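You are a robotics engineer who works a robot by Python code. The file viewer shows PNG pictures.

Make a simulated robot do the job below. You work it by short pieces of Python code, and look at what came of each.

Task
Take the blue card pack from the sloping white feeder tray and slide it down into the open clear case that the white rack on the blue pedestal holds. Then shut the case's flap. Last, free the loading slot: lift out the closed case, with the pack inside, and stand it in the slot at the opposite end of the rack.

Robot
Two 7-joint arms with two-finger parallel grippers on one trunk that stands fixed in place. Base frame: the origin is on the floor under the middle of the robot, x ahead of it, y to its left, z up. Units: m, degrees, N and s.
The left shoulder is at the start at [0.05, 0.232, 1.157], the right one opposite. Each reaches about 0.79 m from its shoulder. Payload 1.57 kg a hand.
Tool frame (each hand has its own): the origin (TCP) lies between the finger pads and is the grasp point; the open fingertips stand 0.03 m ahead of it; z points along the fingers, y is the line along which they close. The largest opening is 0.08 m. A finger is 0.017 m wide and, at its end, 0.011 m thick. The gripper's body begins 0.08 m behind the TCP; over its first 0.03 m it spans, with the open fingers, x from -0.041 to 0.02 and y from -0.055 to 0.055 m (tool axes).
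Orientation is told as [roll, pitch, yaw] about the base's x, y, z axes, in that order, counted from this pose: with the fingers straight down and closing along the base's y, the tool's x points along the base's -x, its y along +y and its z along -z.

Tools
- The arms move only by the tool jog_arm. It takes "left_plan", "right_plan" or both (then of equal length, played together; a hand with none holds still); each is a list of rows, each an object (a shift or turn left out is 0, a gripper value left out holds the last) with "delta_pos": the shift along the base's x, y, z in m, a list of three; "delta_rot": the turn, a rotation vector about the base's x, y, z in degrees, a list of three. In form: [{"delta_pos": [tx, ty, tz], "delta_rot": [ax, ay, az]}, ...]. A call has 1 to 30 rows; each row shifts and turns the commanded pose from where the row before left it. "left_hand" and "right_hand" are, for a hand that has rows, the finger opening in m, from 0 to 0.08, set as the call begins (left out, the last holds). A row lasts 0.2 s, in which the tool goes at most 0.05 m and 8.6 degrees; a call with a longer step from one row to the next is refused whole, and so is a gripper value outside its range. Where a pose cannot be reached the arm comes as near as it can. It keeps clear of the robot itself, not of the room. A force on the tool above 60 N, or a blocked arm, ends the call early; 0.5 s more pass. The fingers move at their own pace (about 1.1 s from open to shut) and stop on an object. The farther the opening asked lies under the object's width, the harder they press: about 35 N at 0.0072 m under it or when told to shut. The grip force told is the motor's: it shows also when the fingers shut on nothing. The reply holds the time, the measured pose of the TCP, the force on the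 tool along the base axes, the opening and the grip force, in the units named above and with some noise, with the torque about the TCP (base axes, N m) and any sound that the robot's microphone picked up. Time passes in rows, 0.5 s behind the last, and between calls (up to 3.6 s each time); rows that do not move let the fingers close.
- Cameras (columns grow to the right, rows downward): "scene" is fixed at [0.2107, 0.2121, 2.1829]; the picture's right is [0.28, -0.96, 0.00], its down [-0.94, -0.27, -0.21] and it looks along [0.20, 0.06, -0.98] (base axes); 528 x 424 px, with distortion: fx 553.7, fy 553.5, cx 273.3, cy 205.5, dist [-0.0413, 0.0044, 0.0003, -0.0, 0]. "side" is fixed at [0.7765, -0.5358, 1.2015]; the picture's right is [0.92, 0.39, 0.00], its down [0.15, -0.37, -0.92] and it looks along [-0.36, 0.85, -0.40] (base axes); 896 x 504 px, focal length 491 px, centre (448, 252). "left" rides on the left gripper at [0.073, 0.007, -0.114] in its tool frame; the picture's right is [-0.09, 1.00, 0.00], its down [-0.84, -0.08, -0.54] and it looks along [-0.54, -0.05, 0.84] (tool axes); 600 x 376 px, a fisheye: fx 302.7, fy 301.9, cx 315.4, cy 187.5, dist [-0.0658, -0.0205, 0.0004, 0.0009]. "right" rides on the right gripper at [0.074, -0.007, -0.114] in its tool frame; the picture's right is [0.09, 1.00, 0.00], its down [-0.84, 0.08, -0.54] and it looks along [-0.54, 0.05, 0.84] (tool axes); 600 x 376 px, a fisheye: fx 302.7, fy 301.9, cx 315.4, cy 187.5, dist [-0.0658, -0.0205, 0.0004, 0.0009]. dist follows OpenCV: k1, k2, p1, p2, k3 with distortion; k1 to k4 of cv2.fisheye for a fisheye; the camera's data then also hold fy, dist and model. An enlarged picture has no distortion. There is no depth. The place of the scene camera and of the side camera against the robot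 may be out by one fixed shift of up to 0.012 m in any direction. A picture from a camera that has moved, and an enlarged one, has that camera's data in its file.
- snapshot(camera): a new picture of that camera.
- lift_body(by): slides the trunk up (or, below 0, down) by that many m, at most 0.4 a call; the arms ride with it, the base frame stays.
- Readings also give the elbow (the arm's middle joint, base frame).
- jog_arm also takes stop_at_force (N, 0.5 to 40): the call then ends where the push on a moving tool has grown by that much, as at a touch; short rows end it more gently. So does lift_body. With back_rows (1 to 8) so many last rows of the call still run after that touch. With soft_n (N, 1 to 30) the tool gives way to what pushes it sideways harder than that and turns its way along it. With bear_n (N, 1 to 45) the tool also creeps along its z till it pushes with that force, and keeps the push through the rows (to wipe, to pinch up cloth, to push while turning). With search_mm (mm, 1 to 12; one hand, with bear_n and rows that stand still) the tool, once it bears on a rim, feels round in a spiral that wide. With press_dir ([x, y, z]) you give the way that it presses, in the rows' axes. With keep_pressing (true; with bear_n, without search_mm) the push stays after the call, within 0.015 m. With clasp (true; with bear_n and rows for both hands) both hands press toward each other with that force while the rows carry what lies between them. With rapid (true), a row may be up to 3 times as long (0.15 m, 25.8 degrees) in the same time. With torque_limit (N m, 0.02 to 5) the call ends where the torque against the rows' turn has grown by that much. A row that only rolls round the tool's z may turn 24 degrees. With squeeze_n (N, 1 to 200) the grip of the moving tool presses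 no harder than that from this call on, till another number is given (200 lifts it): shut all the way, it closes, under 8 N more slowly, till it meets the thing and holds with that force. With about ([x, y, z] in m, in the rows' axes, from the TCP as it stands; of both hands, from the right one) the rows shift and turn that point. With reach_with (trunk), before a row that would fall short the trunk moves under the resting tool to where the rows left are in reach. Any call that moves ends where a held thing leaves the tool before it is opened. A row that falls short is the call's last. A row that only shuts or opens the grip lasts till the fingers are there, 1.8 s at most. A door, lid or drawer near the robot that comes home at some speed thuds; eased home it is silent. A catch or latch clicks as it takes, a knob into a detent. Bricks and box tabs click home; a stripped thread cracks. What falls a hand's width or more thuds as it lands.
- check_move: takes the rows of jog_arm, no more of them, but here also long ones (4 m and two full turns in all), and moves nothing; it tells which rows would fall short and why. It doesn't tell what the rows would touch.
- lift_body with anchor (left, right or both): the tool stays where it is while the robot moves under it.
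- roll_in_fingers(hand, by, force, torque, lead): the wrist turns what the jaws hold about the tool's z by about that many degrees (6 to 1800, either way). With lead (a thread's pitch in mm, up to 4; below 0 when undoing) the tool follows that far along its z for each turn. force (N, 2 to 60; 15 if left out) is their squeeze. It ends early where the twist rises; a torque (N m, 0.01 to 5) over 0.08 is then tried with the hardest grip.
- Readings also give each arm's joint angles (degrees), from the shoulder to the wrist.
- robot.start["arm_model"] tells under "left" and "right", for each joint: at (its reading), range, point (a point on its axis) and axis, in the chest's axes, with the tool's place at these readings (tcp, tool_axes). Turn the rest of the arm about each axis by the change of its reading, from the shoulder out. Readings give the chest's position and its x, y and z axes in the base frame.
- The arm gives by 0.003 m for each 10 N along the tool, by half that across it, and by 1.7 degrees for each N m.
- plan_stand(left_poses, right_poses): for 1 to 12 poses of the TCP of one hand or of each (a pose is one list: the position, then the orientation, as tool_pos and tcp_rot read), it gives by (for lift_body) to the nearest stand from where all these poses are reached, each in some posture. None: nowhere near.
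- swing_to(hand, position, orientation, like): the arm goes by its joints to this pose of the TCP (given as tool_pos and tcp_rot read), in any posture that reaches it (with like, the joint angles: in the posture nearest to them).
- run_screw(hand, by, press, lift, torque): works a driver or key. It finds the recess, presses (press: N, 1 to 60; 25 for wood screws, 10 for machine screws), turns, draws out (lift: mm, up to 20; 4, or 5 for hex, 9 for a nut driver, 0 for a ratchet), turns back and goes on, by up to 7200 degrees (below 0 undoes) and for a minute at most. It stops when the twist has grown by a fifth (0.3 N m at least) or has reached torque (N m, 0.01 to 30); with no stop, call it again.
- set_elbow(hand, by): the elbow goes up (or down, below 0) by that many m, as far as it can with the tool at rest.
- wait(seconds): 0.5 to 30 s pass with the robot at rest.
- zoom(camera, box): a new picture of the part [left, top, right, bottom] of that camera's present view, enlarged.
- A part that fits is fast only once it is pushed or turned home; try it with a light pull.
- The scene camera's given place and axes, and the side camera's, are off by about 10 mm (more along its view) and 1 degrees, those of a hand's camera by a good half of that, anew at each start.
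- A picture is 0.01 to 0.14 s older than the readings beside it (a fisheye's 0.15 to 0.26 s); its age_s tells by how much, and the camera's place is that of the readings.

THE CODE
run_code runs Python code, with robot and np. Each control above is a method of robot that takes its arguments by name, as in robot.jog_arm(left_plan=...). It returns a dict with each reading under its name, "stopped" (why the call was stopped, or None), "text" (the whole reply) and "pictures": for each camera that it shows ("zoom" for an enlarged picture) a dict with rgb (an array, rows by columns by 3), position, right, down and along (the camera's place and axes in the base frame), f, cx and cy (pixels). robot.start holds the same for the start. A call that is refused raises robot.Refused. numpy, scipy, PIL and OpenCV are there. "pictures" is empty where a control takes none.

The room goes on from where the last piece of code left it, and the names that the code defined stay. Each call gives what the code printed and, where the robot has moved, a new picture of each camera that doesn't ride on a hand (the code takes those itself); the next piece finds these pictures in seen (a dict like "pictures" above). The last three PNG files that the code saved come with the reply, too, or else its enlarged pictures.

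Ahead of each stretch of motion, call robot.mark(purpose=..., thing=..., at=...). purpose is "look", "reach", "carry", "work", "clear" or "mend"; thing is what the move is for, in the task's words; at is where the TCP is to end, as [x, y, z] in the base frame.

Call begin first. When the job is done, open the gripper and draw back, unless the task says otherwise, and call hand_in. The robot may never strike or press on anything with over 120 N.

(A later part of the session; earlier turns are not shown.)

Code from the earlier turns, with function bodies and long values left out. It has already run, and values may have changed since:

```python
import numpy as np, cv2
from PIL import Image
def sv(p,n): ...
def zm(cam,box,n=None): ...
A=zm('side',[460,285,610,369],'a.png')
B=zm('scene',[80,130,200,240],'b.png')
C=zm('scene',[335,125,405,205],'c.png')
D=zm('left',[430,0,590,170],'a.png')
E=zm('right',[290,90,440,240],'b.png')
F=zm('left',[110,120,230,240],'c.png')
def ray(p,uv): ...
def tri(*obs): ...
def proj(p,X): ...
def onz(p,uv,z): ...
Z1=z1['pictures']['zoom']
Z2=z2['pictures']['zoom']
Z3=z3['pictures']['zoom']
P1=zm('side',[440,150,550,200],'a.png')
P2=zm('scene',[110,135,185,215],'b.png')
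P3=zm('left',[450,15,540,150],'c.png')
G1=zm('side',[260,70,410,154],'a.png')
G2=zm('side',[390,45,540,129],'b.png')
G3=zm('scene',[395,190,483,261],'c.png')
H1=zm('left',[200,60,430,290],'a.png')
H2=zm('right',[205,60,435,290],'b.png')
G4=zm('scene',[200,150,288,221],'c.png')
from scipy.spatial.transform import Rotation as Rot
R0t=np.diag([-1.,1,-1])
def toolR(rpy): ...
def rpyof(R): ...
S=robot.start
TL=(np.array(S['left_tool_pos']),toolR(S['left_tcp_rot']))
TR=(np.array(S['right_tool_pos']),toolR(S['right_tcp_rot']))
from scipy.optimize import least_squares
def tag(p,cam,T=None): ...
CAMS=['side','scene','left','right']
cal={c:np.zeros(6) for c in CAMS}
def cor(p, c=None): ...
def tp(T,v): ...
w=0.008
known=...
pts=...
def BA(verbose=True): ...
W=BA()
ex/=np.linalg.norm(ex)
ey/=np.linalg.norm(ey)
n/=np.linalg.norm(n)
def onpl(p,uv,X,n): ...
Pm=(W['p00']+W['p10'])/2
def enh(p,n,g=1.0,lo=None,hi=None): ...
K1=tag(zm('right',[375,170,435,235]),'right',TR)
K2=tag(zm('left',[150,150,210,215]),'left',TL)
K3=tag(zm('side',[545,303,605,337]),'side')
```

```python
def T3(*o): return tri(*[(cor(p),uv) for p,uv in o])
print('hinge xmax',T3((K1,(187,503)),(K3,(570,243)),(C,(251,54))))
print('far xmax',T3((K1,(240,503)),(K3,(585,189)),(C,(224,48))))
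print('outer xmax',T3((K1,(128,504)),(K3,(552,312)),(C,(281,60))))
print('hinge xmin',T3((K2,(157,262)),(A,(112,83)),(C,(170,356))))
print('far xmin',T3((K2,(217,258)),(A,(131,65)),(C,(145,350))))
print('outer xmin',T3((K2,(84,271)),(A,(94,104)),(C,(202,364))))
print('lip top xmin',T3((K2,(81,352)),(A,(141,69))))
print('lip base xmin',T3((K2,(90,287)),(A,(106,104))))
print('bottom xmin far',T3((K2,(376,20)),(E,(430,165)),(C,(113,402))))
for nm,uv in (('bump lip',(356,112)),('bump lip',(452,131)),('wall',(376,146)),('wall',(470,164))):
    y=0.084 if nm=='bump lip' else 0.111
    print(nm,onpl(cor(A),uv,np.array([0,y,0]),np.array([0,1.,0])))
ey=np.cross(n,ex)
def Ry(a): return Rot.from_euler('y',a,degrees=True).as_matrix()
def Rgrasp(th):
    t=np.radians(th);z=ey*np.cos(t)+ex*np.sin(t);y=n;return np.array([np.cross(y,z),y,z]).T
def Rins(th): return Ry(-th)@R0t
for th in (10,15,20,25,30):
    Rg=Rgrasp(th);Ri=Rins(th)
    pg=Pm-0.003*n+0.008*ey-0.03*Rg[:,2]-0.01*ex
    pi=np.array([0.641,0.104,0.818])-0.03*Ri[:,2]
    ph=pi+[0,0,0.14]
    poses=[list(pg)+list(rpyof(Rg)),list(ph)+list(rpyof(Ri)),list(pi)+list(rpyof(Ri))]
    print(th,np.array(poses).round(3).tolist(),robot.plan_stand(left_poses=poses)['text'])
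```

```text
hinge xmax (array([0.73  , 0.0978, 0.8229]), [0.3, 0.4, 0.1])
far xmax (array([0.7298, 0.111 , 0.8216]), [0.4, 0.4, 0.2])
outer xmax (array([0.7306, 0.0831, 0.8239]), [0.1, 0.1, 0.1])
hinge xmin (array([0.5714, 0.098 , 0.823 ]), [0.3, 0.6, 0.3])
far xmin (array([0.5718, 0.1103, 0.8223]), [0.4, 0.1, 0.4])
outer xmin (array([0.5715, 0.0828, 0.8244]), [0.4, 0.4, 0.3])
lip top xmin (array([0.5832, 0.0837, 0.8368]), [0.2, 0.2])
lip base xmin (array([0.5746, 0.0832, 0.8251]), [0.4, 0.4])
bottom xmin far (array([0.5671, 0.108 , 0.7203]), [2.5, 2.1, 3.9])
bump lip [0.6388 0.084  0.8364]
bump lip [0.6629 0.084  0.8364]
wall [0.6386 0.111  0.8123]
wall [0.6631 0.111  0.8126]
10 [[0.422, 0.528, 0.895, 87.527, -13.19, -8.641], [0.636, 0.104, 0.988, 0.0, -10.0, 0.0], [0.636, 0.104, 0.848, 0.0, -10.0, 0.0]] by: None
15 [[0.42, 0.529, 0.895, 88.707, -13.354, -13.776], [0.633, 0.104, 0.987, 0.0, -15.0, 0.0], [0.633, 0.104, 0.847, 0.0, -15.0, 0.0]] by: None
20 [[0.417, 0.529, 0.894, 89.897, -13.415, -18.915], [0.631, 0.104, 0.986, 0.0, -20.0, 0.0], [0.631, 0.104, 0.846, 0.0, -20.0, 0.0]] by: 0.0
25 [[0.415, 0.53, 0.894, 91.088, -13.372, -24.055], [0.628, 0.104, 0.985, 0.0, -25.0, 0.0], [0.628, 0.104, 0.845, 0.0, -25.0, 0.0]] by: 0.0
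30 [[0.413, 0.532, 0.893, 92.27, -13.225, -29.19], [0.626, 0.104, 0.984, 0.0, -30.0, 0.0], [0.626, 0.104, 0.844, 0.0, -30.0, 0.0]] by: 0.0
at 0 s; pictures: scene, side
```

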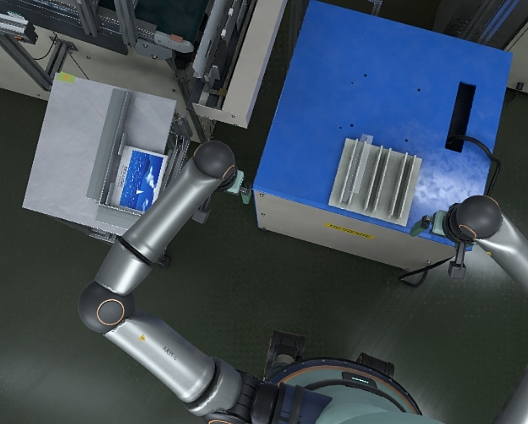

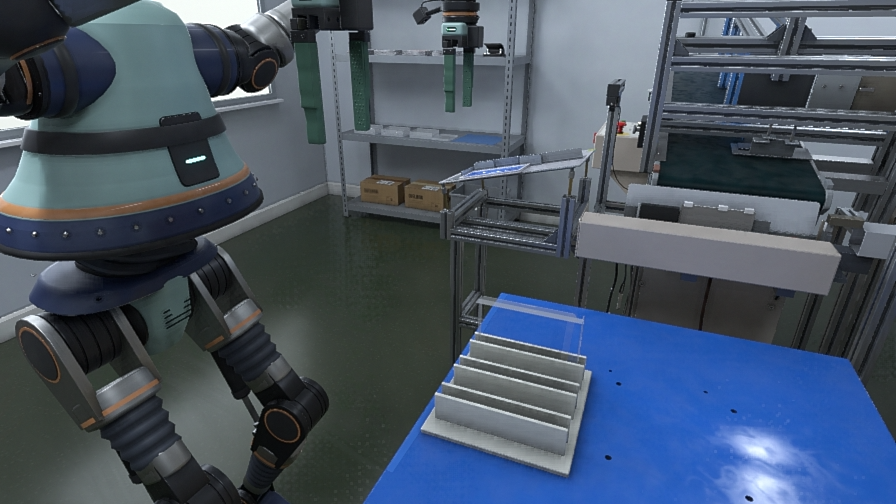

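```python
print('post xmin',T3((Z2,(140,378)),(P3,(70,113))))
print('adjuster top',T3((Z2,(124,270)),(P3,(130,55))))
Q1=tag(zm('scene',[150,85,270,185],'a.png'),'scene')
Q2=tag(zm('side',[420,140,640,264],'b.png'),'side')
def Rx(a): return Rot.from_euler('x',a,degrees=True).as_matrix()
def pose(p,R): return [float(v) for v in list(p)+list(rpyof(R))]
Rg=Rgrasp(20);Ri=Rins(20)
pg=Pm-0.003*n+0.008*ey-0.03*Rg[:,2]-0.01*ex
pi=np.array([0.641,0.104,0.818])-0.03*Ri[:,2]
Rf=Rx(20)@Rins(30);pf=np.array([0.65,0.08,0.805])-0.03*Rf[:,2]
LP=[pose(pg,Rg),pose(pi+[0,0,.13],Ri),pose(pi,Ri),pose(pf,Rf),pose(pf+[0,.025,.03],Rf)]
for th in (60,70,80):
    Rh=Rins(th);ph=np.array([0.606,0.104,0.778])-0.03*Rh[:,2]
    RP=[pose(ph,Rh),pose(ph+[0,0,.06],Rh),pose(ph+[0,-.14,0],Rh),pose(ph+[-0.07,0,0.02],Rh)]
    print(th,robot.plan_stand(left_poses=LP,right_poses=RP)['text'])
def rows_between(seq):
    out=[]
    for (p0,R0),(p1,R1) in zip(seq[:-1],seq[1:]):
        out.append({'delta_pos':[float(v) for v in p1-p0],'delta_rot':[float(v) for v in Rot.from_matrix(R1@R0.T).as_rotvec(degrees=True)]})
    return out
seq=[TL,(pg-0.05*Rg[:,2],Rg),(pg,Rg),(pg+0.03*n-0.02*ey,Rg),(pi+[-0.05,0.1,.17],Ri),(pi+[0,0,.13],Ri),(pi,Ri),(pf,Rf)]
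print(robot.check_move(left_plan=rows_between(seq))['text'])
Rh=Rins(70);ph=np.array([0.606,0.104,0.778])-0.03*Rh[:,2]
seq=[TR,(ph+[-0.07,0,0.02],Rh),(ph,Rh),(ph+[0,0,.06],Rh),(ph+[0,-.14,0.06],Rh),(ph+[0,-.14,0],Rh)]
print(robot.check_move(right_plan=rows_between(seq))['text'])
```

```text
post xmin (array([0.3219, 0.5697, 0.7895]), [0.8, 0.8])
adjuster top (array([0.3138, 0.5589, 0.8593]), [1.0, 1.0])
60 by: -0.1
70 by: -0.1
80 by: -0.1
left hand would fall short: row 1, 2, 3, 4, 5, 6, 7 (row 1: joint 1, 2 at its end (1 is at the shoulder); short by 0.04 m and 15.0 degrees; another posture of the arm reaches the last pose; with reach_with the robot looks for a place from which the rows are in reach)
right hand would fall short: row 5 (row 5: joint 3, 5 at its end (1 is at the shoulder); short by 0.031 m and 1.0 degrees; another posture of the arm reaches the last pose; with reach_with the robot looks for a place from which the rows are in reach)
at 0 s; pictures: scene, side, a.png, b.png
```

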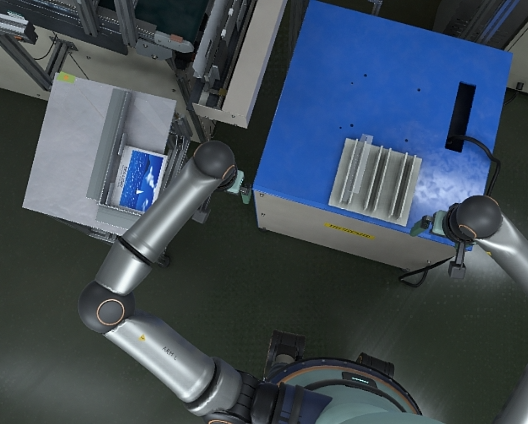

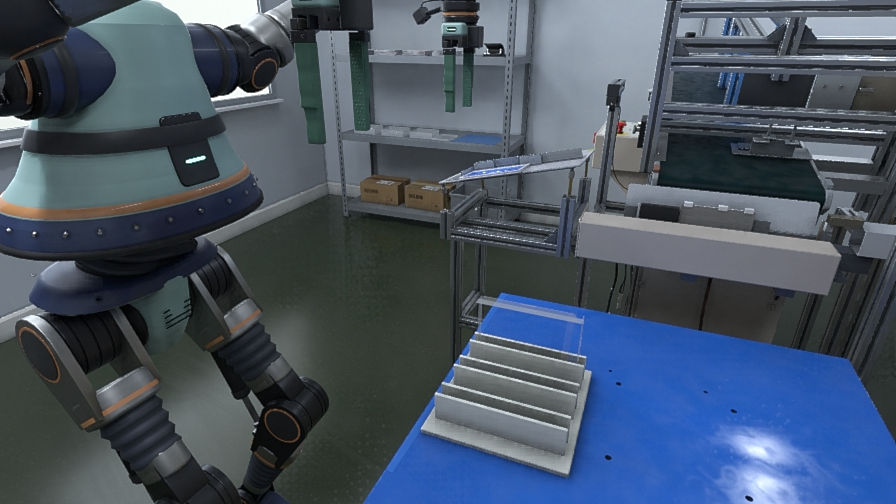

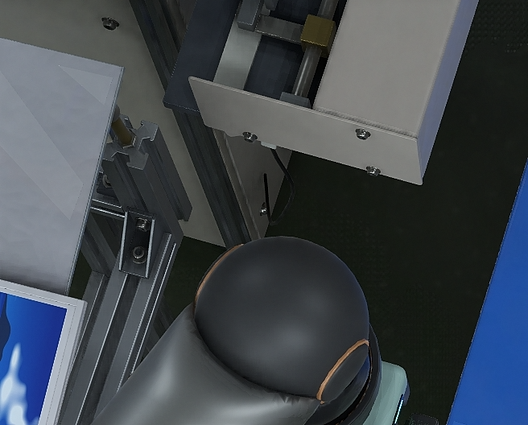

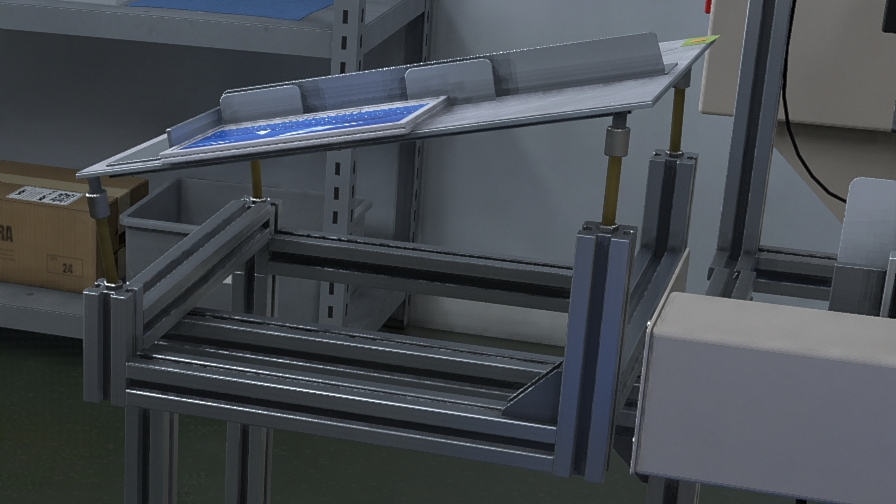

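```python
AM=S['arm_model']
def fk(h,q,zc=1.1576,full=False):
    m=AM[h];R=np.eye(3);t=np.zeros(3);P=[]
    for i in range(7):
        pt=np.array(m['point'][i]);ax=np.array(m['axis'][i]);ax=ax/np.linalg.norm(ax)
        P.append(R@pt+t+[0,0,zc])
        Ri_=Rot.from_rotvec(ax*np.radians(q[i]-m['at'][i])).as_matrix()
        t=t+R@(pt-Ri_@pt);R=R@Ri_
    p=R@np.array(m['tcp'])+t+[0,0,zc];Rt=R@np.array(m['tool_axes']).T
    return (p,Rt,P) if full else (p,Rt)
def ik(h,p,R,q0,zc=1.1576,wq=1e-4):
    lo,hi=np.array(AM[h]['range']).T
    def r(q):
        a,b=fk(h,q,zc);return np.concatenate([(a-p)*100,Rot.from_matrix(b@R.T).as_rotvec()*30,(q-q0)*wq])
    s=least_squares(r,np.clip(q0,lo+.1,hi-.1),bounds=(lo,hi),max_nfev=60)
    return s.x,np.linalg.norm(s.fun[:6])
def margin(h,q):
    lo,hi=np.array(AM[h]['range']).T;return np.minimum(q-lo,hi-q).min()
rng=np.random.default_rng(0)
def fam(h,p,R,zc,N=40):
    lo,hi=np.array(AM[h]['range']).T;out=[]
    for i in range(N):
        q,e=ik(h,p,R,rng.uniform(lo,hi),zc)
        if e<0.05: out.append(q)
    out.sort(key=lambda q:(round(q[5]/1000+0.5),q[0]))
    for q in out: print(q.round(0),'elbow',fk(h,q,zc,True)[2][3].round(2),'m',round(margin(h,q)))
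import time;t=time.time()
print('grasp');fam('left',pg,Rg,1.0576,30)
print('ins');fam('left',pi,Ri,1.0576,30)
print(time.time()-t)
```

```text
grasp
[ -66.  127.   21.  113.   22. -111.   69.] elbow [0.22 0.46 1.11] m 0
[  3.  38.  -6. 113. -50. -90.  -4.] elbow [0.08 0.41 0.82] m 25
[  4.  14.  10. 113. -63. -70. -17.] elbow [0.09 0.31 0.78] m 31
[  4.  14.  10. 113. -63. -70. -17.] elbow [0.09 0.31 0.77] m 31
[  8.   1.  19. 113. -70. -57. -24.] elbow [0.11 0.24 0.77] m 24
[ 19. -20.  38. 113. -79. -34. -33.] elbow [0.16 0.14 0.8 ] m 3
[ 20. -21.  39. 113. -79. -32. -33.] elbow [0.16 0.14 0.8 ] m 2
[ 22. -23.  42. 113. -80. -30. -34.] elbow [0.17 0.13 0.81] m 0
[  39.   69.  -63.  113.  -18. -112.   28.] elbow [0.13 0.5  0.97] m 3
[101. -23. 138. 113.  74. -47. 121.] elbow [0.32 0.13 1.1 ] m 0
[103. -21. 141. 113.  73. -49. 120.] elbow [0.33 0.14 1.1 ] m 2
[103. -21. 141. 113.  73. -50. 119.] elbow [0.33 0.14 1.11] m 2
[ 104.   63. -142.  113.   11. -114.   57.] elbow [0.2  0.49 1.08] m 1
[107. -15. 147. 113.  70. -56. 117.] elbow [0.33 0.16 1.13] m 0
[107. -15. 147. 113.  70. -56. 117.] elbow [0.33 0.16 1.13] m 0
[ -60.  144.    5.  113. -141.  102.  -95.] elbow [0.27 0.4  1.16] m 3
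[   9.   53.  -21.  113.  142.  102. -172.] elbow [0.1  0.46 0.88] m 0
[ 11.  -8.  26. 113. 106.  47. 152.] elbow [0.13 0.2  0.77] m 15
[ 102.  -21.  140.  113. -107.   49.  -60.] elbow [0.33 0.14 1.1 ] m 2
[ 106.  -16.  146.  113. -109.   55.  -63.] elbow [0.33 0.16 1.12] m 1
[ 107.  -15.  147.  113. -110.   56.  -63.] elbow [0.33 0.16 1.13] m 0
ins
[ 59. -23.  13.  59. -26. -96.   2.] elbow [0.29 0.12 0.94] m 0
[ 60.  -9. -13.  59.   2. -99.  16.] elbow [0.31 0.18 0.93] m 14
[ 66.   4. -40.  59.  31. -95.  31.] elbow [0.33 0.24 0.95] m 20
[ 78.  13. -69.  59.  57. -84.  42.] elbow [0.34 0.28 1.  ] m 31
[ 86.  15. -85.  59.  70. -77.  45.] elbow [0.34 0.29 1.04] m 38
[ 86.  15. -85.  59.  71. -77.  45.] elbow [0.34 0.29 1.04] m 38
[ 88.  15. -88.  59.  73. -75.  46.] elbow [0.34 0.29 1.05] m 38
[ 90.  15. -92.  59.  77. -74.  46.] elbow [0.34 0.29 1.05] m 38
[ 92.  14. -98.  59.  81. -71.  47.] elbow [0.34 0.29 1.07] m 37
[ 102.   11. -118.   59.   99.  -61.   47.] elbow [0.34 0.27 1.11] m 29
[ 110.    5. -138.   59.  120.  -51.   43.] elbow [0.33 0.24 1.14] m 9
[  89.   15.  -91.   59. -105.   74. -134.] elbow [0.34 0.29 1.05] m 38
[  91.   15.  -96.   59. -101.   72. -133.] elbow [0.34 0.29 1.06] m 38
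[ 107.    8. -131.   59.  -68.   54. -135.] elbow [0.33 0.26 1.13] m 16
14.549740076065063
at 0 s; pictures: none, as the robot has not moved
```

```python
qs=np.array(S['left_joint angles'])
zc=1.0576
ppre=pg-0.06*Rg[:,2]
for like in ([4,26,2,116,-57,-80,-10],[3,40,-6,116,-50,-90,-4]):
    q1,e=ik('left',ppre,Rg,np.array(like,float),zc);print(q1.round(0),e)
    for s in np.linspace(0,1,11):
        p,R,P=fk('left',qs+(q1-qs)*s,zc,True)
        print(round(s,1),'tip',(p+0.03*R[:,2]).round(3),'z',R[:,2].round(2),'wr',P[5].round(2),'el',P[3].round(2),'cam',(p+R@[.073,0,-.114]).round(2))
print('right hold');fam('right',ph,Rh,zc,16)
print('right end');fam('right',ph+[0,-.14,0],Rh,zc,16)
```

```text
[  1.  21.  -4. 120. -65. -87. -13.] 4.0510411840983324e-07
0.0 tip [0.428 0.369 0.971] z [ 0.  0. -1.] wr [0.43 0.37 1.21] el [0.16 0.46 1.21] cam [0.36 0.37 1.11]
0.1 tip [0.425 0.463 0.944] z [ 0.08  0.17 -0.98] wr [0.41 0.42 1.18] el [0.13 0.49 1.17] cam [0.34 0.44 1.08]
0.2 tip [0.414 0.54  0.915] z [ 0.13  0.33 -0.93] wr [0.38 0.46 1.14] el [0.1  0.51 1.13] cam [0.32 0.49 1.04]
0.3 tip [0.401 0.597 0.885] z [ 0.16  0.47 -0.87] wr [0.36 0.48 1.09] el [0.08 0.52 1.08] cam [0.31 0.53 1.  ]
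0.4 tip [0.391 0.634 0.857] z [ 0.19  0.6  -0.78] wr [0.34 0.49 1.04] el [0.06 0.53 1.03] cam [0.29 0.56 0.96]
0.5 tip [0.386 0.65  0.834] z [ 0.23  0.7  -0.68] wr [0.33 0.48 1.  ] el [0.05 0.52 0.98] cam [0.28 0.56 0.92]
0.6 tip [0.389 0.646 0.819] z [ 0.27  0.78 -0.56] wr [0.32 0.46 0.95] el [0.04 0.5  0.93] cam [0.28 0.55 0.89]
0.7 tip [0.397 0.626 0.816] z [ 0.31  0.85 -0.43] wr [0.32 0.42 0.92] el [0.04 0.47 0.88] cam [0.28 0.52 0.87]
0.8 tip [0.407 0.592 0.828] z [ 0.35  0.89 -0.29] wr [0.32 0.38 0.9 ] el [0.05 0.43 0.84] cam [0.29 0.49 0.86]
0.9 tip [0.412 0.549 0.854] z [ 0.35  0.92 -0.15] wr [0.33 0.33 0.89] el [0.06 0.39 0.81] cam [0.29 0.44 0.86]
1.0 tip [0.407 0.501 0.894] z [ 0.32  0.95 -0.  ] wr [0.33 0.27 0.89] el [0.07 0.34 0.78] cam [0.29 0.39 0.88]
[  3.  34. -13. 120. -57. -98.  -7.] 4.937215094781208e-07
0.0 tip [0.428 0.369 0.971] z [ 0.  0. -1.] wr [0.43 0.37 1.21] el [0.16 0.46 1.21] cam [0.36 0.37 1.11]
0.1 tip [0.42  0.462 0.944] z [ 0.05  0.19 -0.98] wr [0.41 0.42 1.18] el [0.13 0.49 1.18] cam [0.34 0.43 1.08]
0.2 tip [0.404 0.539 0.918] z [ 0.07  0.36 -0.93] wr [0.39 0.45 1.14] el [0.11 0.51 1.14] cam [0.32 0.49 1.05]
0.3 tip [0.386 0.597 0.891] z [ 0.08  0.51 -0.86] wr [0.37 0.48 1.1 ] el [0.09 0.52 1.1 ] cam [0.3  0.53 1.01]
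0.4 tip [0.373 0.634 0.866] z [ 0.09  0.63 -0.77] wr [0.35 0.48 1.05] el [0.07 0.53 1.05] cam [0.29 0.55 0.97]
0.5 tip [0.368 0.652 0.845] z [ 0.12  0.74 -0.67] wr [0.34 0.47 1.  ] el [0.06 0.52 1.01] cam [0.28 0.55 0.94]
0.6 tip [0.371 0.65  0.831] z [ 0.16  0.82 -0.55] wr [0.33 0.45 0.96] el [0.05 0.51 0.96] cam [0.28 0.54 0.91]
0.7 tip [0.382 0.631 0.828] z [ 0.22  0.88 -0.42] wr [0.33 0.42 0.93] el [0.05 0.49 0.92] cam [0.28 0.52 0.88]
0.8 tip [0.395 0.597 0.836] z [ 0.28  0.92 -0.29] wr [0.33 0.38 0.91] el [0.06 0.46 0.87] cam [0.29 0.48 0.87]
0.9 tip [0.406 0.552 0.859] z [ 0.32  0.94 -0.15] wr [0.33 0.33 0.89] el [0.07 0.43 0.84] cam [0.29 0.44 0.87]
1.0 tip [0.407 0.501 0.894] z [ 0.32  0.95 -0.  ] wr [0.33 0.27 0.89] el [0.08 0.39 0.81] cam [0.29 0.39 0.88]
right hold
[ 28. -23. -42.  65. -54. -56.  62.] elbow [ 0.19 -0.1   0.83] m 0
[ 28. -23. -42.  65. -54. -56.  62.] elbow [ 0.19 -0.1   0.83] m 0
[ 28. -23. -42.  65. -54. -56.  62.] elbow [ 0.19 -0.1   0.83] m 0
[ 29. -22. -44.  65. -52. -57.  62.] elbow [ 0.19 -0.11  0.83] m 1
[ 30. -21. -45.  65. -51. -58.  63.] elbow [ 0.2  -0.11  0.83] m 2
[ 36. -16. -56.  65. -41. -63.  70.] elbow [ 0.22 -0.13  0.84] m 7
[ 42. -13. -65.  65. -34. -67.  75.] elbow [ 0.24 -0.15  0.85] m 10
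[ 54. -10. -82.  65. -18. -73.  87.] elbow [ 0.28 -0.16  0.89] m 13
[ 54. -10. -83.  65. -17. -73.  88.] elbow [ 0.28 -0.16  0.89] m 13
[ 60.  -9. -91.  65. -10. -74.  94.] elbow [ 0.3  -0.16  0.91] m 14
[  31.  -21.  -47.   65.  130.   58. -116.] elbow [ 0.2  -0.12  0.83] m 2
right end
[ 10. -21. -18.  92. -41. -41.  25.] elbow [ 0.12 -0.12  0.79] m 2
[ 17.  -6. -33.  92. -38. -52.  43.] elbow [ 0.15 -0.19  0.78] m 17
[ 22.   1. -41.  92. -35. -57.  51.] elbow [ 0.18 -0.22  0.79] m 24
[ 43.  15. -69.  92. -22. -69.  76.] elbow [ 0.25 -0.29  0.85] m 38
[ 62.  18. -94.  92.  -9. -75.  96.] elbow [ 0.3  -0.3   0.92] m 40
[  11.  -20.  -19.   92.  139.   42. -154.] elbow [ 0.12 -0.13  0.79] m 3
[  13.  -14.  -25.   92.  140.   46. -147.] elbow [ 0.13 -0.15  0.78] m 9
[  95.    2. -137.   92. -164.   72.  -45.] elbow [ 0.34 -0.23  1.07] m 0
[  95.    2. -137.   92. -164.   72.  -45.] elbow [ 0.34 -0.23  1.07] m 0
[  95.    2. -137.   92. -164.   72.  -45.] elbow [ 0.34 -0.23  1.07] m 0
[  96.    1. -139.   92. -163.   72.  -44.] elbow [ 0.34 -0.22  1.07] m 1
at 0 s; pictures: none, as the robot has not moved
```

```python
zc=1.1576
for off,like in (([0,0,0.16],[15,20,-10,120,-60,-80,-10]),([0.0,-0.04,0.16],[15,10,-5,120,-60,-80,-10]),([0.03,-0.04,0.17],[20,20,-15,115,-50,-90,-10])):
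    pt=ppre+off
    q1,e=ik('left',pt,Rg,np.array(like,float),zc);print(off,q1.round(0),e)
    for s in np.linspace(0,1,9):
        p,R,P=fk('left',qs+(q1-qs)*s,zc,True)
        low=min((p+R@[0,y,0.03])[2] for y in(-.05,.05))
        print(round(s,2),'tcp',p.round(3),'low',round(low,3),'z',R[:,2].round(2),'wr',P[5].round(2),'el',P[3].round(2),'cam',(p+R@[.073,0,-.114]).round(2))
```

```text
[0, 0, 0.16] [  8.  19.  -1. 126. -62. -88. -27.] 6.860324476124551e-05
0.0 tcp [0.428 0.369 1.101] low 1.071 z [ 0.  0. -1.] wr [0.43 0.37 1.31] el [0.16 0.46 1.31] cam [0.36 0.37 1.21]
0.12 tcp [0.42  0.473 1.071] low 1.031 z [ 0.11  0.2  -0.97] wr [0.4  0.43 1.27] el [0.12 0.5  1.26] cam [0.34 0.45 1.17]
0.25 tcp [0.407 0.549 1.037] low 0.99 z [ 0.19  0.39 -0.9 ] wr [0.37 0.47 1.23] el [0.09 0.52 1.21] cam [0.31 0.51 1.13]
0.38 tcp [0.397 0.595 1.004] low 0.952 z [ 0.25  0.54 -0.8 ] wr [0.34 0.48 1.17] el [0.06 0.53 1.14] cam [0.3  0.55 1.08]
0.5 tcp [0.396 0.611 0.979] low 0.923 z [ 0.31  0.67 -0.67] wr [0.33 0.47 1.12] el [0.05 0.52 1.07] cam [0.29 0.55 1.04]
0.62 tcp [0.403 0.6   0.969] low 0.911 z [ 0.37  0.77 -0.52] wr [0.33 0.44 1.08] el [0.05 0.49 1.01] cam [0.29 0.54 1.02]
0.75 tcp [0.412 0.568 0.978] low 0.921 z [ 0.41  0.84 -0.34] wr [0.33 0.39 1.05] el [0.06 0.45 0.96] cam [0.3  0.5  1.01]
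0.88 tcp [0.414 0.523 1.008] low 0.955 z [ 0.4   0.9  -0.16] wr [0.33 0.33 1.04] el [0.08 0.39 0.91] cam [0.3  0.45 1.01]
1.0 tcp [0.398 0.473 1.054] low 1.006 z [ 0.32  0.95 -0.  ] wr [0.33 0.27 1.05] el [0.11 0.33 0.88] cam [0.29 0.39 1.04]
[0.0, -0.04, 0.16] [  9.  13.  -7. 126. -70. -89. -29.] 2.1920744248426217e-05
0.0 tcp [0.428 0.369 1.101] low 1.071 z [ 0.  0. -1.] wr [0.43 0.37 1.31] el [0.16 0.46 1.31] cam [0.36 0.37 1.21]
0.12 tcp [0.418 0.479 1.066] low 1.026 z [ 0.11  0.21 -0.97] wr [0.4  0.43 1.27] el [0.12 0.5  1.26] cam [0.33 0.46 1.17]
0.25 tcp [0.401 0.556 1.026] low 0.978 z [ 0.17  0.4  -0.9 ] wr [0.37 0.47 1.21] el [0.08 0.52 1.2 ] cam [0.31 0.52 1.12]
0.38 tcp [0.39  0.599 0.986] low 0.933 z [ 0.23  0.55 -0.8 ] wr [0.34 0.48 1.15] el [0.06 0.53 1.13] cam [0.29 0.55 1.07]
0.5 tcp [0.391 0.607 0.957] low 0.9 z [ 0.29  0.68 -0.67] wr [0.33 0.46 1.1 ] el [0.05 0.51 1.06] cam [0.29 0.55 1.02]
0.62 tcp [0.402 0.586 0.945] low 0.888 z [ 0.36  0.77 -0.52] wr [0.33 0.42 1.05] el [0.05 0.48 0.99] cam [0.29 0.52 1.  ]
0.75 tcp [0.415 0.543 0.959] low 0.902 z [ 0.41  0.84 -0.34] wr [0.33 0.37 1.03] el [0.07 0.43 0.94] cam [0.3  0.48 0.99]
0.88 tcp [0.418 0.488 0.998] low 0.944 z [ 0.41  0.9  -0.16] wr [0.33 0.3  1.03] el [0.09 0.36 0.9 ] cam [0.3  0.41 1.  ]
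1.0 tcp [0.398 0.433 1.054] low 1.006 z [ 0.32  0.95 -0.  ] wr [0.33 0.23 1.05] el [0.11 0.29 0.88] cam [0.29 0.35 1.04]
[0.03, -0.04, 0.17] [ 18.  24. -15. 120. -63. -99. -25.] 8.035154868311556e-06
0.0 tcp [0.428 0.369 1.101] low 1.071 z [ 0.  0. -1.] wr [0.43 0.37 1.31] el [0.16 0.46 1.31] cam [0.36 0.37 1.21]
0.12 tcp [0.414 0.481 1.073] low 1.033 z [ 0.08  0.22 -0.97] wr [0.4  0.43 1.28] el [0.12 0.5  1.27] cam [0.33 0.46 1.18]
0.25 tcp [0.394 0.562 1.039] low 0.991 z [ 0.12  0.42 -0.9 ] wr [0.37 0.47 1.23] el [0.09 0.52 1.21] cam [0.31 0.52 1.13]
0.38 tcp [0.38  0.61  1.004] low 0.95 z [ 0.15  0.59 -0.8 ] wr [0.35 0.49 1.17] el [0.07 0.53 1.15] cam [0.29 0.55 1.09]
0.5 tcp [0.38  0.623 0.975] low 0.918 z [ 0.19  0.72 -0.67] wr [0.34 0.47 1.12] el [0.06 0.52 1.08] cam [0.29 0.55 1.05]
0.62 tcp [0.396 0.605 0.962] low 0.904 z [ 0.25  0.81 -0.53] wr [0.34 0.43 1.07] el [0.07 0.49 1.02] cam [0.3  0.53 1.02]
0.75 tcp [0.417 0.562 0.972] low 0.915 z [ 0.31  0.88 -0.36] wr [0.35 0.38 1.05] el [0.09 0.45 0.97] cam [0.31 0.48 1.01]
0.88 tcp [0.433 0.501 1.008] low 0.954 z [ 0.35  0.92 -0.17] wr [0.36 0.31 1.04] el [0.12 0.4  0.93] cam [0.32 0.42 1.02]
1.0 tcp [0.428 0.433 1.064] low 1.016 z [ 0.32  0.95 -0.  ] wr [0.36 0.23 1.06] el [0.15 0.34 0.9 ] cam [0.32 0.35 1.05]
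at 0 s; pictures: none, as the robot has not moved
```

```python
def slerp(R0,R1,s): return Rot.from_rotvec(Rot.from_matrix(R1@R0.T).as_rotvec()*s).as_matrix()@R0
for mid,s in (([0.33,0.50,0.98],0.5),([0.30,0.45,0.95],0.4),([0.28,0.48,0.92],0.3),([0.33,0.42,0.85],0.2),([0.3,0.52,1.05],0.6)):
    seq=[TL,(np.array(mid),slerp(TL[1],Rg,s)),(ppre,Rg),(pg,Rg),(pi+[-0.05,0.1,.17],Ri),(pi+[0,0,.13],Ri),(pi,Ri)]
    print(mid,robot.check_move(left_plan=rows_between(seq))['text'][:200])
```

```text
[0.33, 0.5, 0.98] left hand would fall short: row 2, 3, 4, 5, 6 (row 2: joint 1, 2 at its end (1 is at the shoulder); short by 0.035 m and 14.0 degrees; another posture of the arm reaches the last pose; with reach_with
[0.3, 0.45, 0.95] left hand would fall short: row 2, 3, 4, 5, 6 (row 2: joint 1, 2 at its end (1 is at the shoulder); short by 0.037 m and 17.0 degrees; another posture of the arm reaches the last pose; with reach_with
[0.28, 0.48, 0.92] every row is in reach
[0.33, 0.42, 0.85] left hand would fall short: row 2, 3, 4, 5, 6 (row 2: joint 1, 2 at its end (1 is at the shoulder); short by 0.037 m and 28.0 degrees; another posture of the arm reaches the last pose; with reach_with
[0.3, 0.52, 1.05] left hand would fall short: row 2, 3, 4, 5, 6 (row 2: joint 1, 2 at its end (1 is at the shoulder); short by 0.051 m and 9.0 degrees; another posture of the arm reaches the last pose; with reach_with
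at 0 s; pictures: scene, side
```

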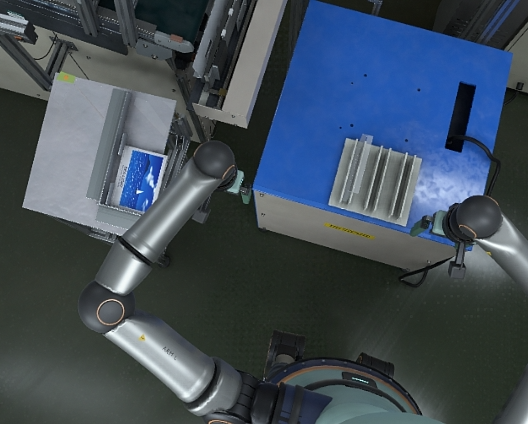

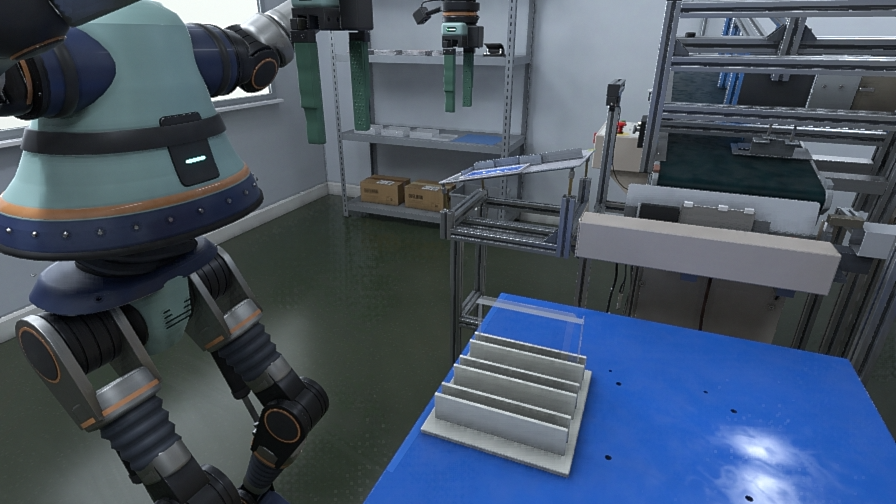

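```python
def path_rows(f,maxp=0.042,maxr=7.5,ease=True,nmin=2):
    # f(s)->(p,R); rows spaced evenly in effort, with a gentle start and end
    ss=np.linspace(0,1,201);PR=[f(s) for s in ss]
    c=[0]
    for (p0,R0),(p1,R1) in zip(PR[:-1],PR[1:]):
        c.append(c[-1]+max(np.linalg.norm(p1-p0)/maxp,np.degrees(Rot.from_matrix(R1@R0.T).magnitude())/maxr)+1e-9)
    c=np.array(c);N=max(nmin,int(np.ceil(c[-1]))+(1 if ease else 0))
    wts=np.ones(N)
    if ease and N>=3: wts[0]=wts[-1]=0.5
    u=np.concatenate([[0],np.cumsum(wts)])/wts.sum()*c[-1]
    return [f(s) for s in np.interp(u,c,ss)]
def bez(P,s):
    P=[np.array(p,float) for p in P]
    while len(P)>1: P=[a+(b-a)*s for a,b in zip(P[:-1],P[1:])]
    return P[0]
ppre=pg-0.04*ey
res=[]
for c1,c2,pw in (([0.30,0.45,1.0],[0.28,0.46,0.9],1.5),([0.25,0.48,1.0],[0.25,0.48,0.9],2),([0.25,0.48,0.95],[0.25,0.48,0.89],2),([0.2,0.5,0.95],[0.25,0.48,0.89],2),([0.3,0.48,0.95],[0.25,0.48,0.89],2.5),([0.22,0.48,0.92],[0.25,0.48,0.89],2.5),([0.2,0.5,1.0],[0.2,0.48,0.89],2.5)):
    f=lambda s:(bez([TL[0],c1,c2,ppre],s),slerp(TL[1],Rg,s**pw))
    seq=path_rows(f)
    full=seq+[(pg,Rg),(pg+0.03*n-0.02*ey,Rg),(pi+[-0.05,0.1,.2],Ri),(pi+[0,0,.13],Ri),(pi,Ri)]
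    print(c1,c2,pw,len(seq),f(.5)[0],robot.check_move(left_plan=rows_between(full))['text'][:140])
```

```text
[0.3, 0.45, 1.0] [0.28, 0.46, 0.9] 1.5 16 [0.3233 0.4487 0.9621] left hand would fall short: row 13, 14, 15, 16, 17, 18, 19, 20 (row 13: joint 1, 2 at its end (1 is at the shoulder); short by 0.019 m and 7
[0.25, 0.48, 1.0] [0.25, 0.48, 0.9] 2 17 [0.2933 0.4674 0.9621] every row is in reach
[0.25, 0.48, 0.95] [0.25, 0.48, 0.89] 2 18 [0.2933 0.4674 0.9396] every row is in reach
[0.2, 0.5, 0.95] [0.25, 0.48, 0.89] 2 18 [0.2746 0.4749 0.9396] every row is in reach
[0.3, 0.48, 0.95] [0.25, 0.48, 0.89] 2.5 18 [0.3121 0.4674 0.9396] every row is in reach
[0.22, 0.48, 0.92] [0.25, 0.48, 0.89] 2.5 19 [0.2821 0.4674 0.9284] every row is in reach
[0.2, 0.5, 1.0] [0.2, 0.48, 0.89] 2.5 19 [0.2558 0.4749 0.9584] every row is in reach
at 0 s; pictures: scene, side
```

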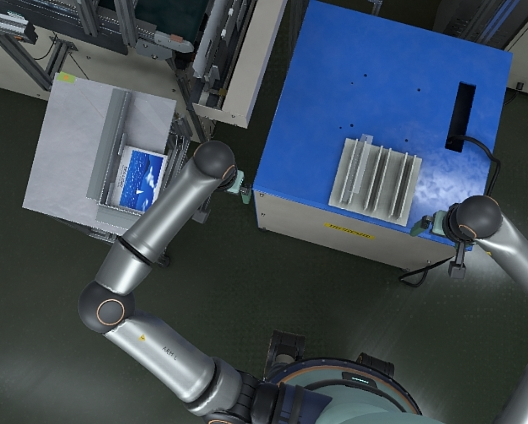

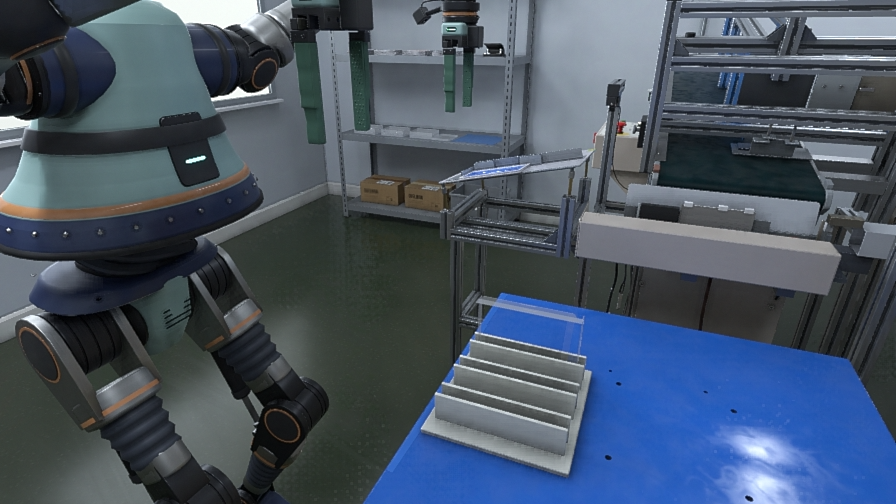

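```python
last=S
def cur(h,r=None):
    r=last if r is None else r
    return (np.array(r[h+'_tool_pos']),toolR(r[h+'_tcp_rot']))
def show(r,hs=('left',)):
    print('t',r['time_s'],'stopped',r['stopped'],'chest',r['chest position'])
    for h in hs: print(h,r[h+'_tool_pos'],r[h+'_tcp_rot'],'F',r[h+'_contact_force'],'M',r[h+'_moment'],'w',r[h+'_width'],'g',r[h+'_grip_force'],'q',r[h+'_joint angles'])
    for l in r['text'].split('\n'):
        if not l.startswith(('left_','right_','chest','trunk','time_s')): print('  |',l)
def jog(hs=('left',),**k):
    global last
    last=robot.jog_arm(**k);show(last,hs);return last
def hz(h,box,n=None,e=False):
    p=tag(zm(h,box),h,cur(h) if h in('left','right') else None)
    if n: (enh if e else sv)(p,n)
    return p
f=lambda s:(bez([TL[0],[0.25,0.48,0.95],[0.25,0.48,0.89],ppre],s),slerp(TL[1],Rg,s**2))
seq=path_rows(f)
robot.mark(purpose='reach',thing='blue card pack',at=[float(v) for v in pg])
jog(left_plan=rows_between(seq),left_hand=0.03)
print(ppre,rpyof(Rg))
L1=robot.snapshot(camera='left')['pictures']['left'];sv(L1,'a.png')
M1=hz('left',[190,40,440,290],'b.png')
M2=hz('side',[420,130,570,214],'c.png')
```

```text
t 3.9 stopped None chest [-0.0009, -0.0002, 1.1562]
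left [0.4175, 0.4887, 0.8981] [90.0, -13.5, -19.1] F [0.6, -1.0, -0.9] M [0.01, -0.01, -0.02] w 0.0296 g 0.1 q [18.2, 50.8, -47.9, 101.1, -37.7, -109.1, 26.6]
  | left joints allow a turn about the tool's z of: [210.0, -170.0]
[0.4176 0.4896 0.8974] [ 89.897  -13.415  -18.9151]
at 4 s; pictures: scene, side, a.png, b.png, c.png
```

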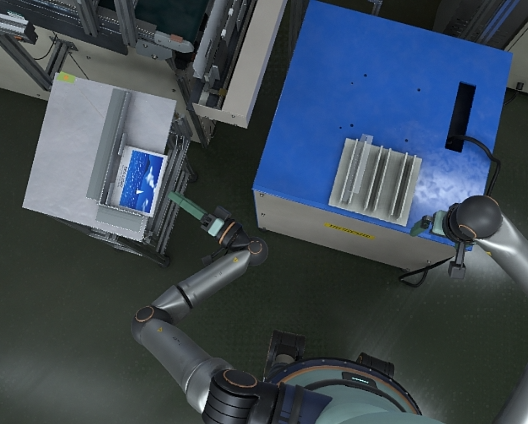

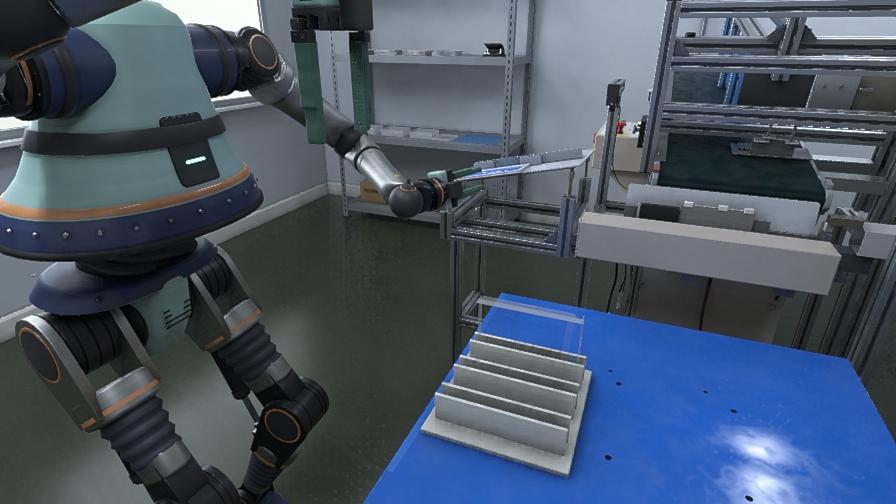

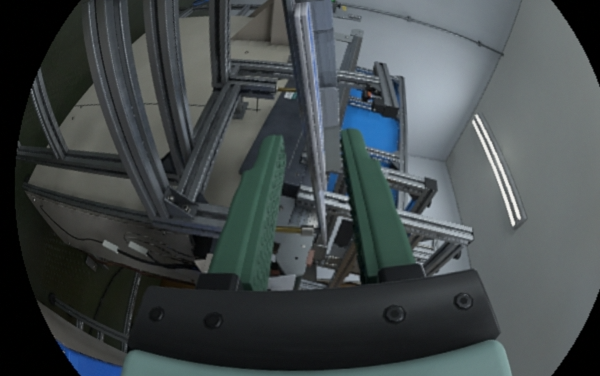

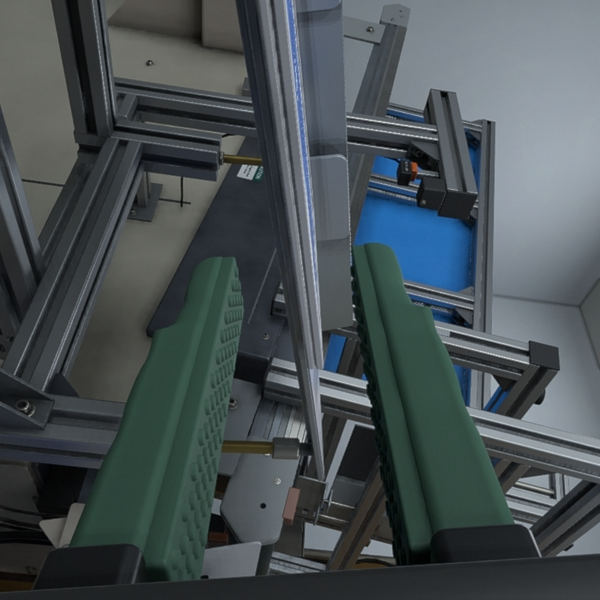

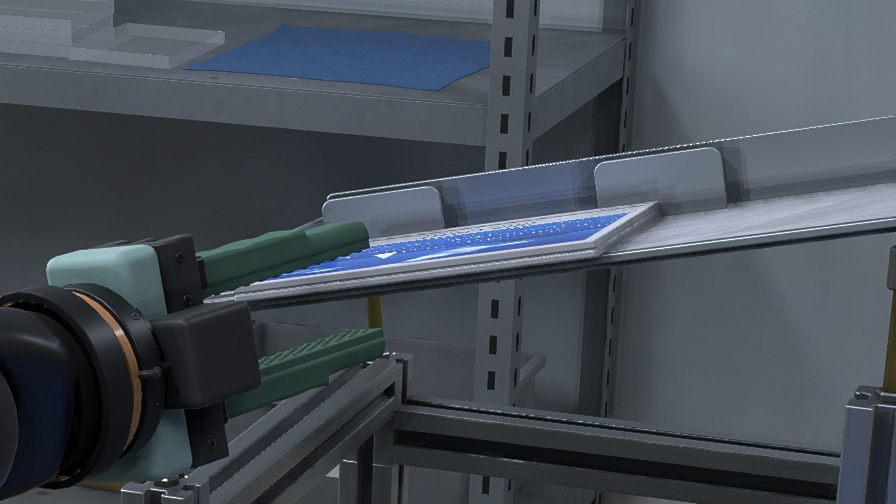

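```python
def overlay(p,segs,n,e=False,pts_=()):
    q=cor(p);im=p['rgb'].copy()
    if e:
        a=im.astype(float);lo,hi=np.percentile(a,1),np.percentile(a,99.5);im=(np.clip((a-lo)/(hi-lo),0,1)*255).astype(np.uint8)
    k=2;im=cv2.resize(im,None,fx=k,fy=k,interpolation=cv2.INTER_CUBIC)
    for a,b,c in segs:
        if (np.array(a)-q['position'])@q['along']<0.01 or (np.array(b)-q['position'])@q['along']<0.01: continue
        u,v=(proj(q,a)+.5)*k-.5,(proj(q,b)+.5)*k-.5
        cv2.line(im,tuple(int(x) for x in (u*8).round()),tuple(int(x) for x in (v*8).round()),c,1,cv2.LINE_AA,3)
    Image.fromarray(im).save(n)
def box_segs(o,a,b,c,col):
    s=[]
    for u,v,w_ in ((a,b,c),(b,c,a),(c,a,b)):
        for i in(0,1):
            for j in(0,1): s.append((o+i*v+j*w_,o+i*v+j*w_+u,col))
    return s
def tip_segs(T,wd):
    s=[]
    for sg in(-1,1):
        c=[tp(T,[x,sg*(wd/2+y),.03]) for x,y in((.008,0),(.008,.011),(-.008,.011),(-.008,0))]
        s+=[(c[i],c[(i+1)%4],(255,255,0)) for i in range(4)]
    return s
packs=box_segs(Pm-0.0755*ex,0.151*ex,0.111*ey,-0.006*n,(255,0,0))
T=cur('left')
M3=hz('scene',[112,142,200,222])
M4=hz('left',[270,60,370,200])
overlay(M3,packs+tip_segs(T,0.03),'a.png')
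overlay(M4,packs+tip_segs(T,0.03),'b.png')
overlay(M2,packs+tip_segs(T,0.03),'c.png')
```

```text
at 4 s; pictures: a.png, b.png, c.png
```

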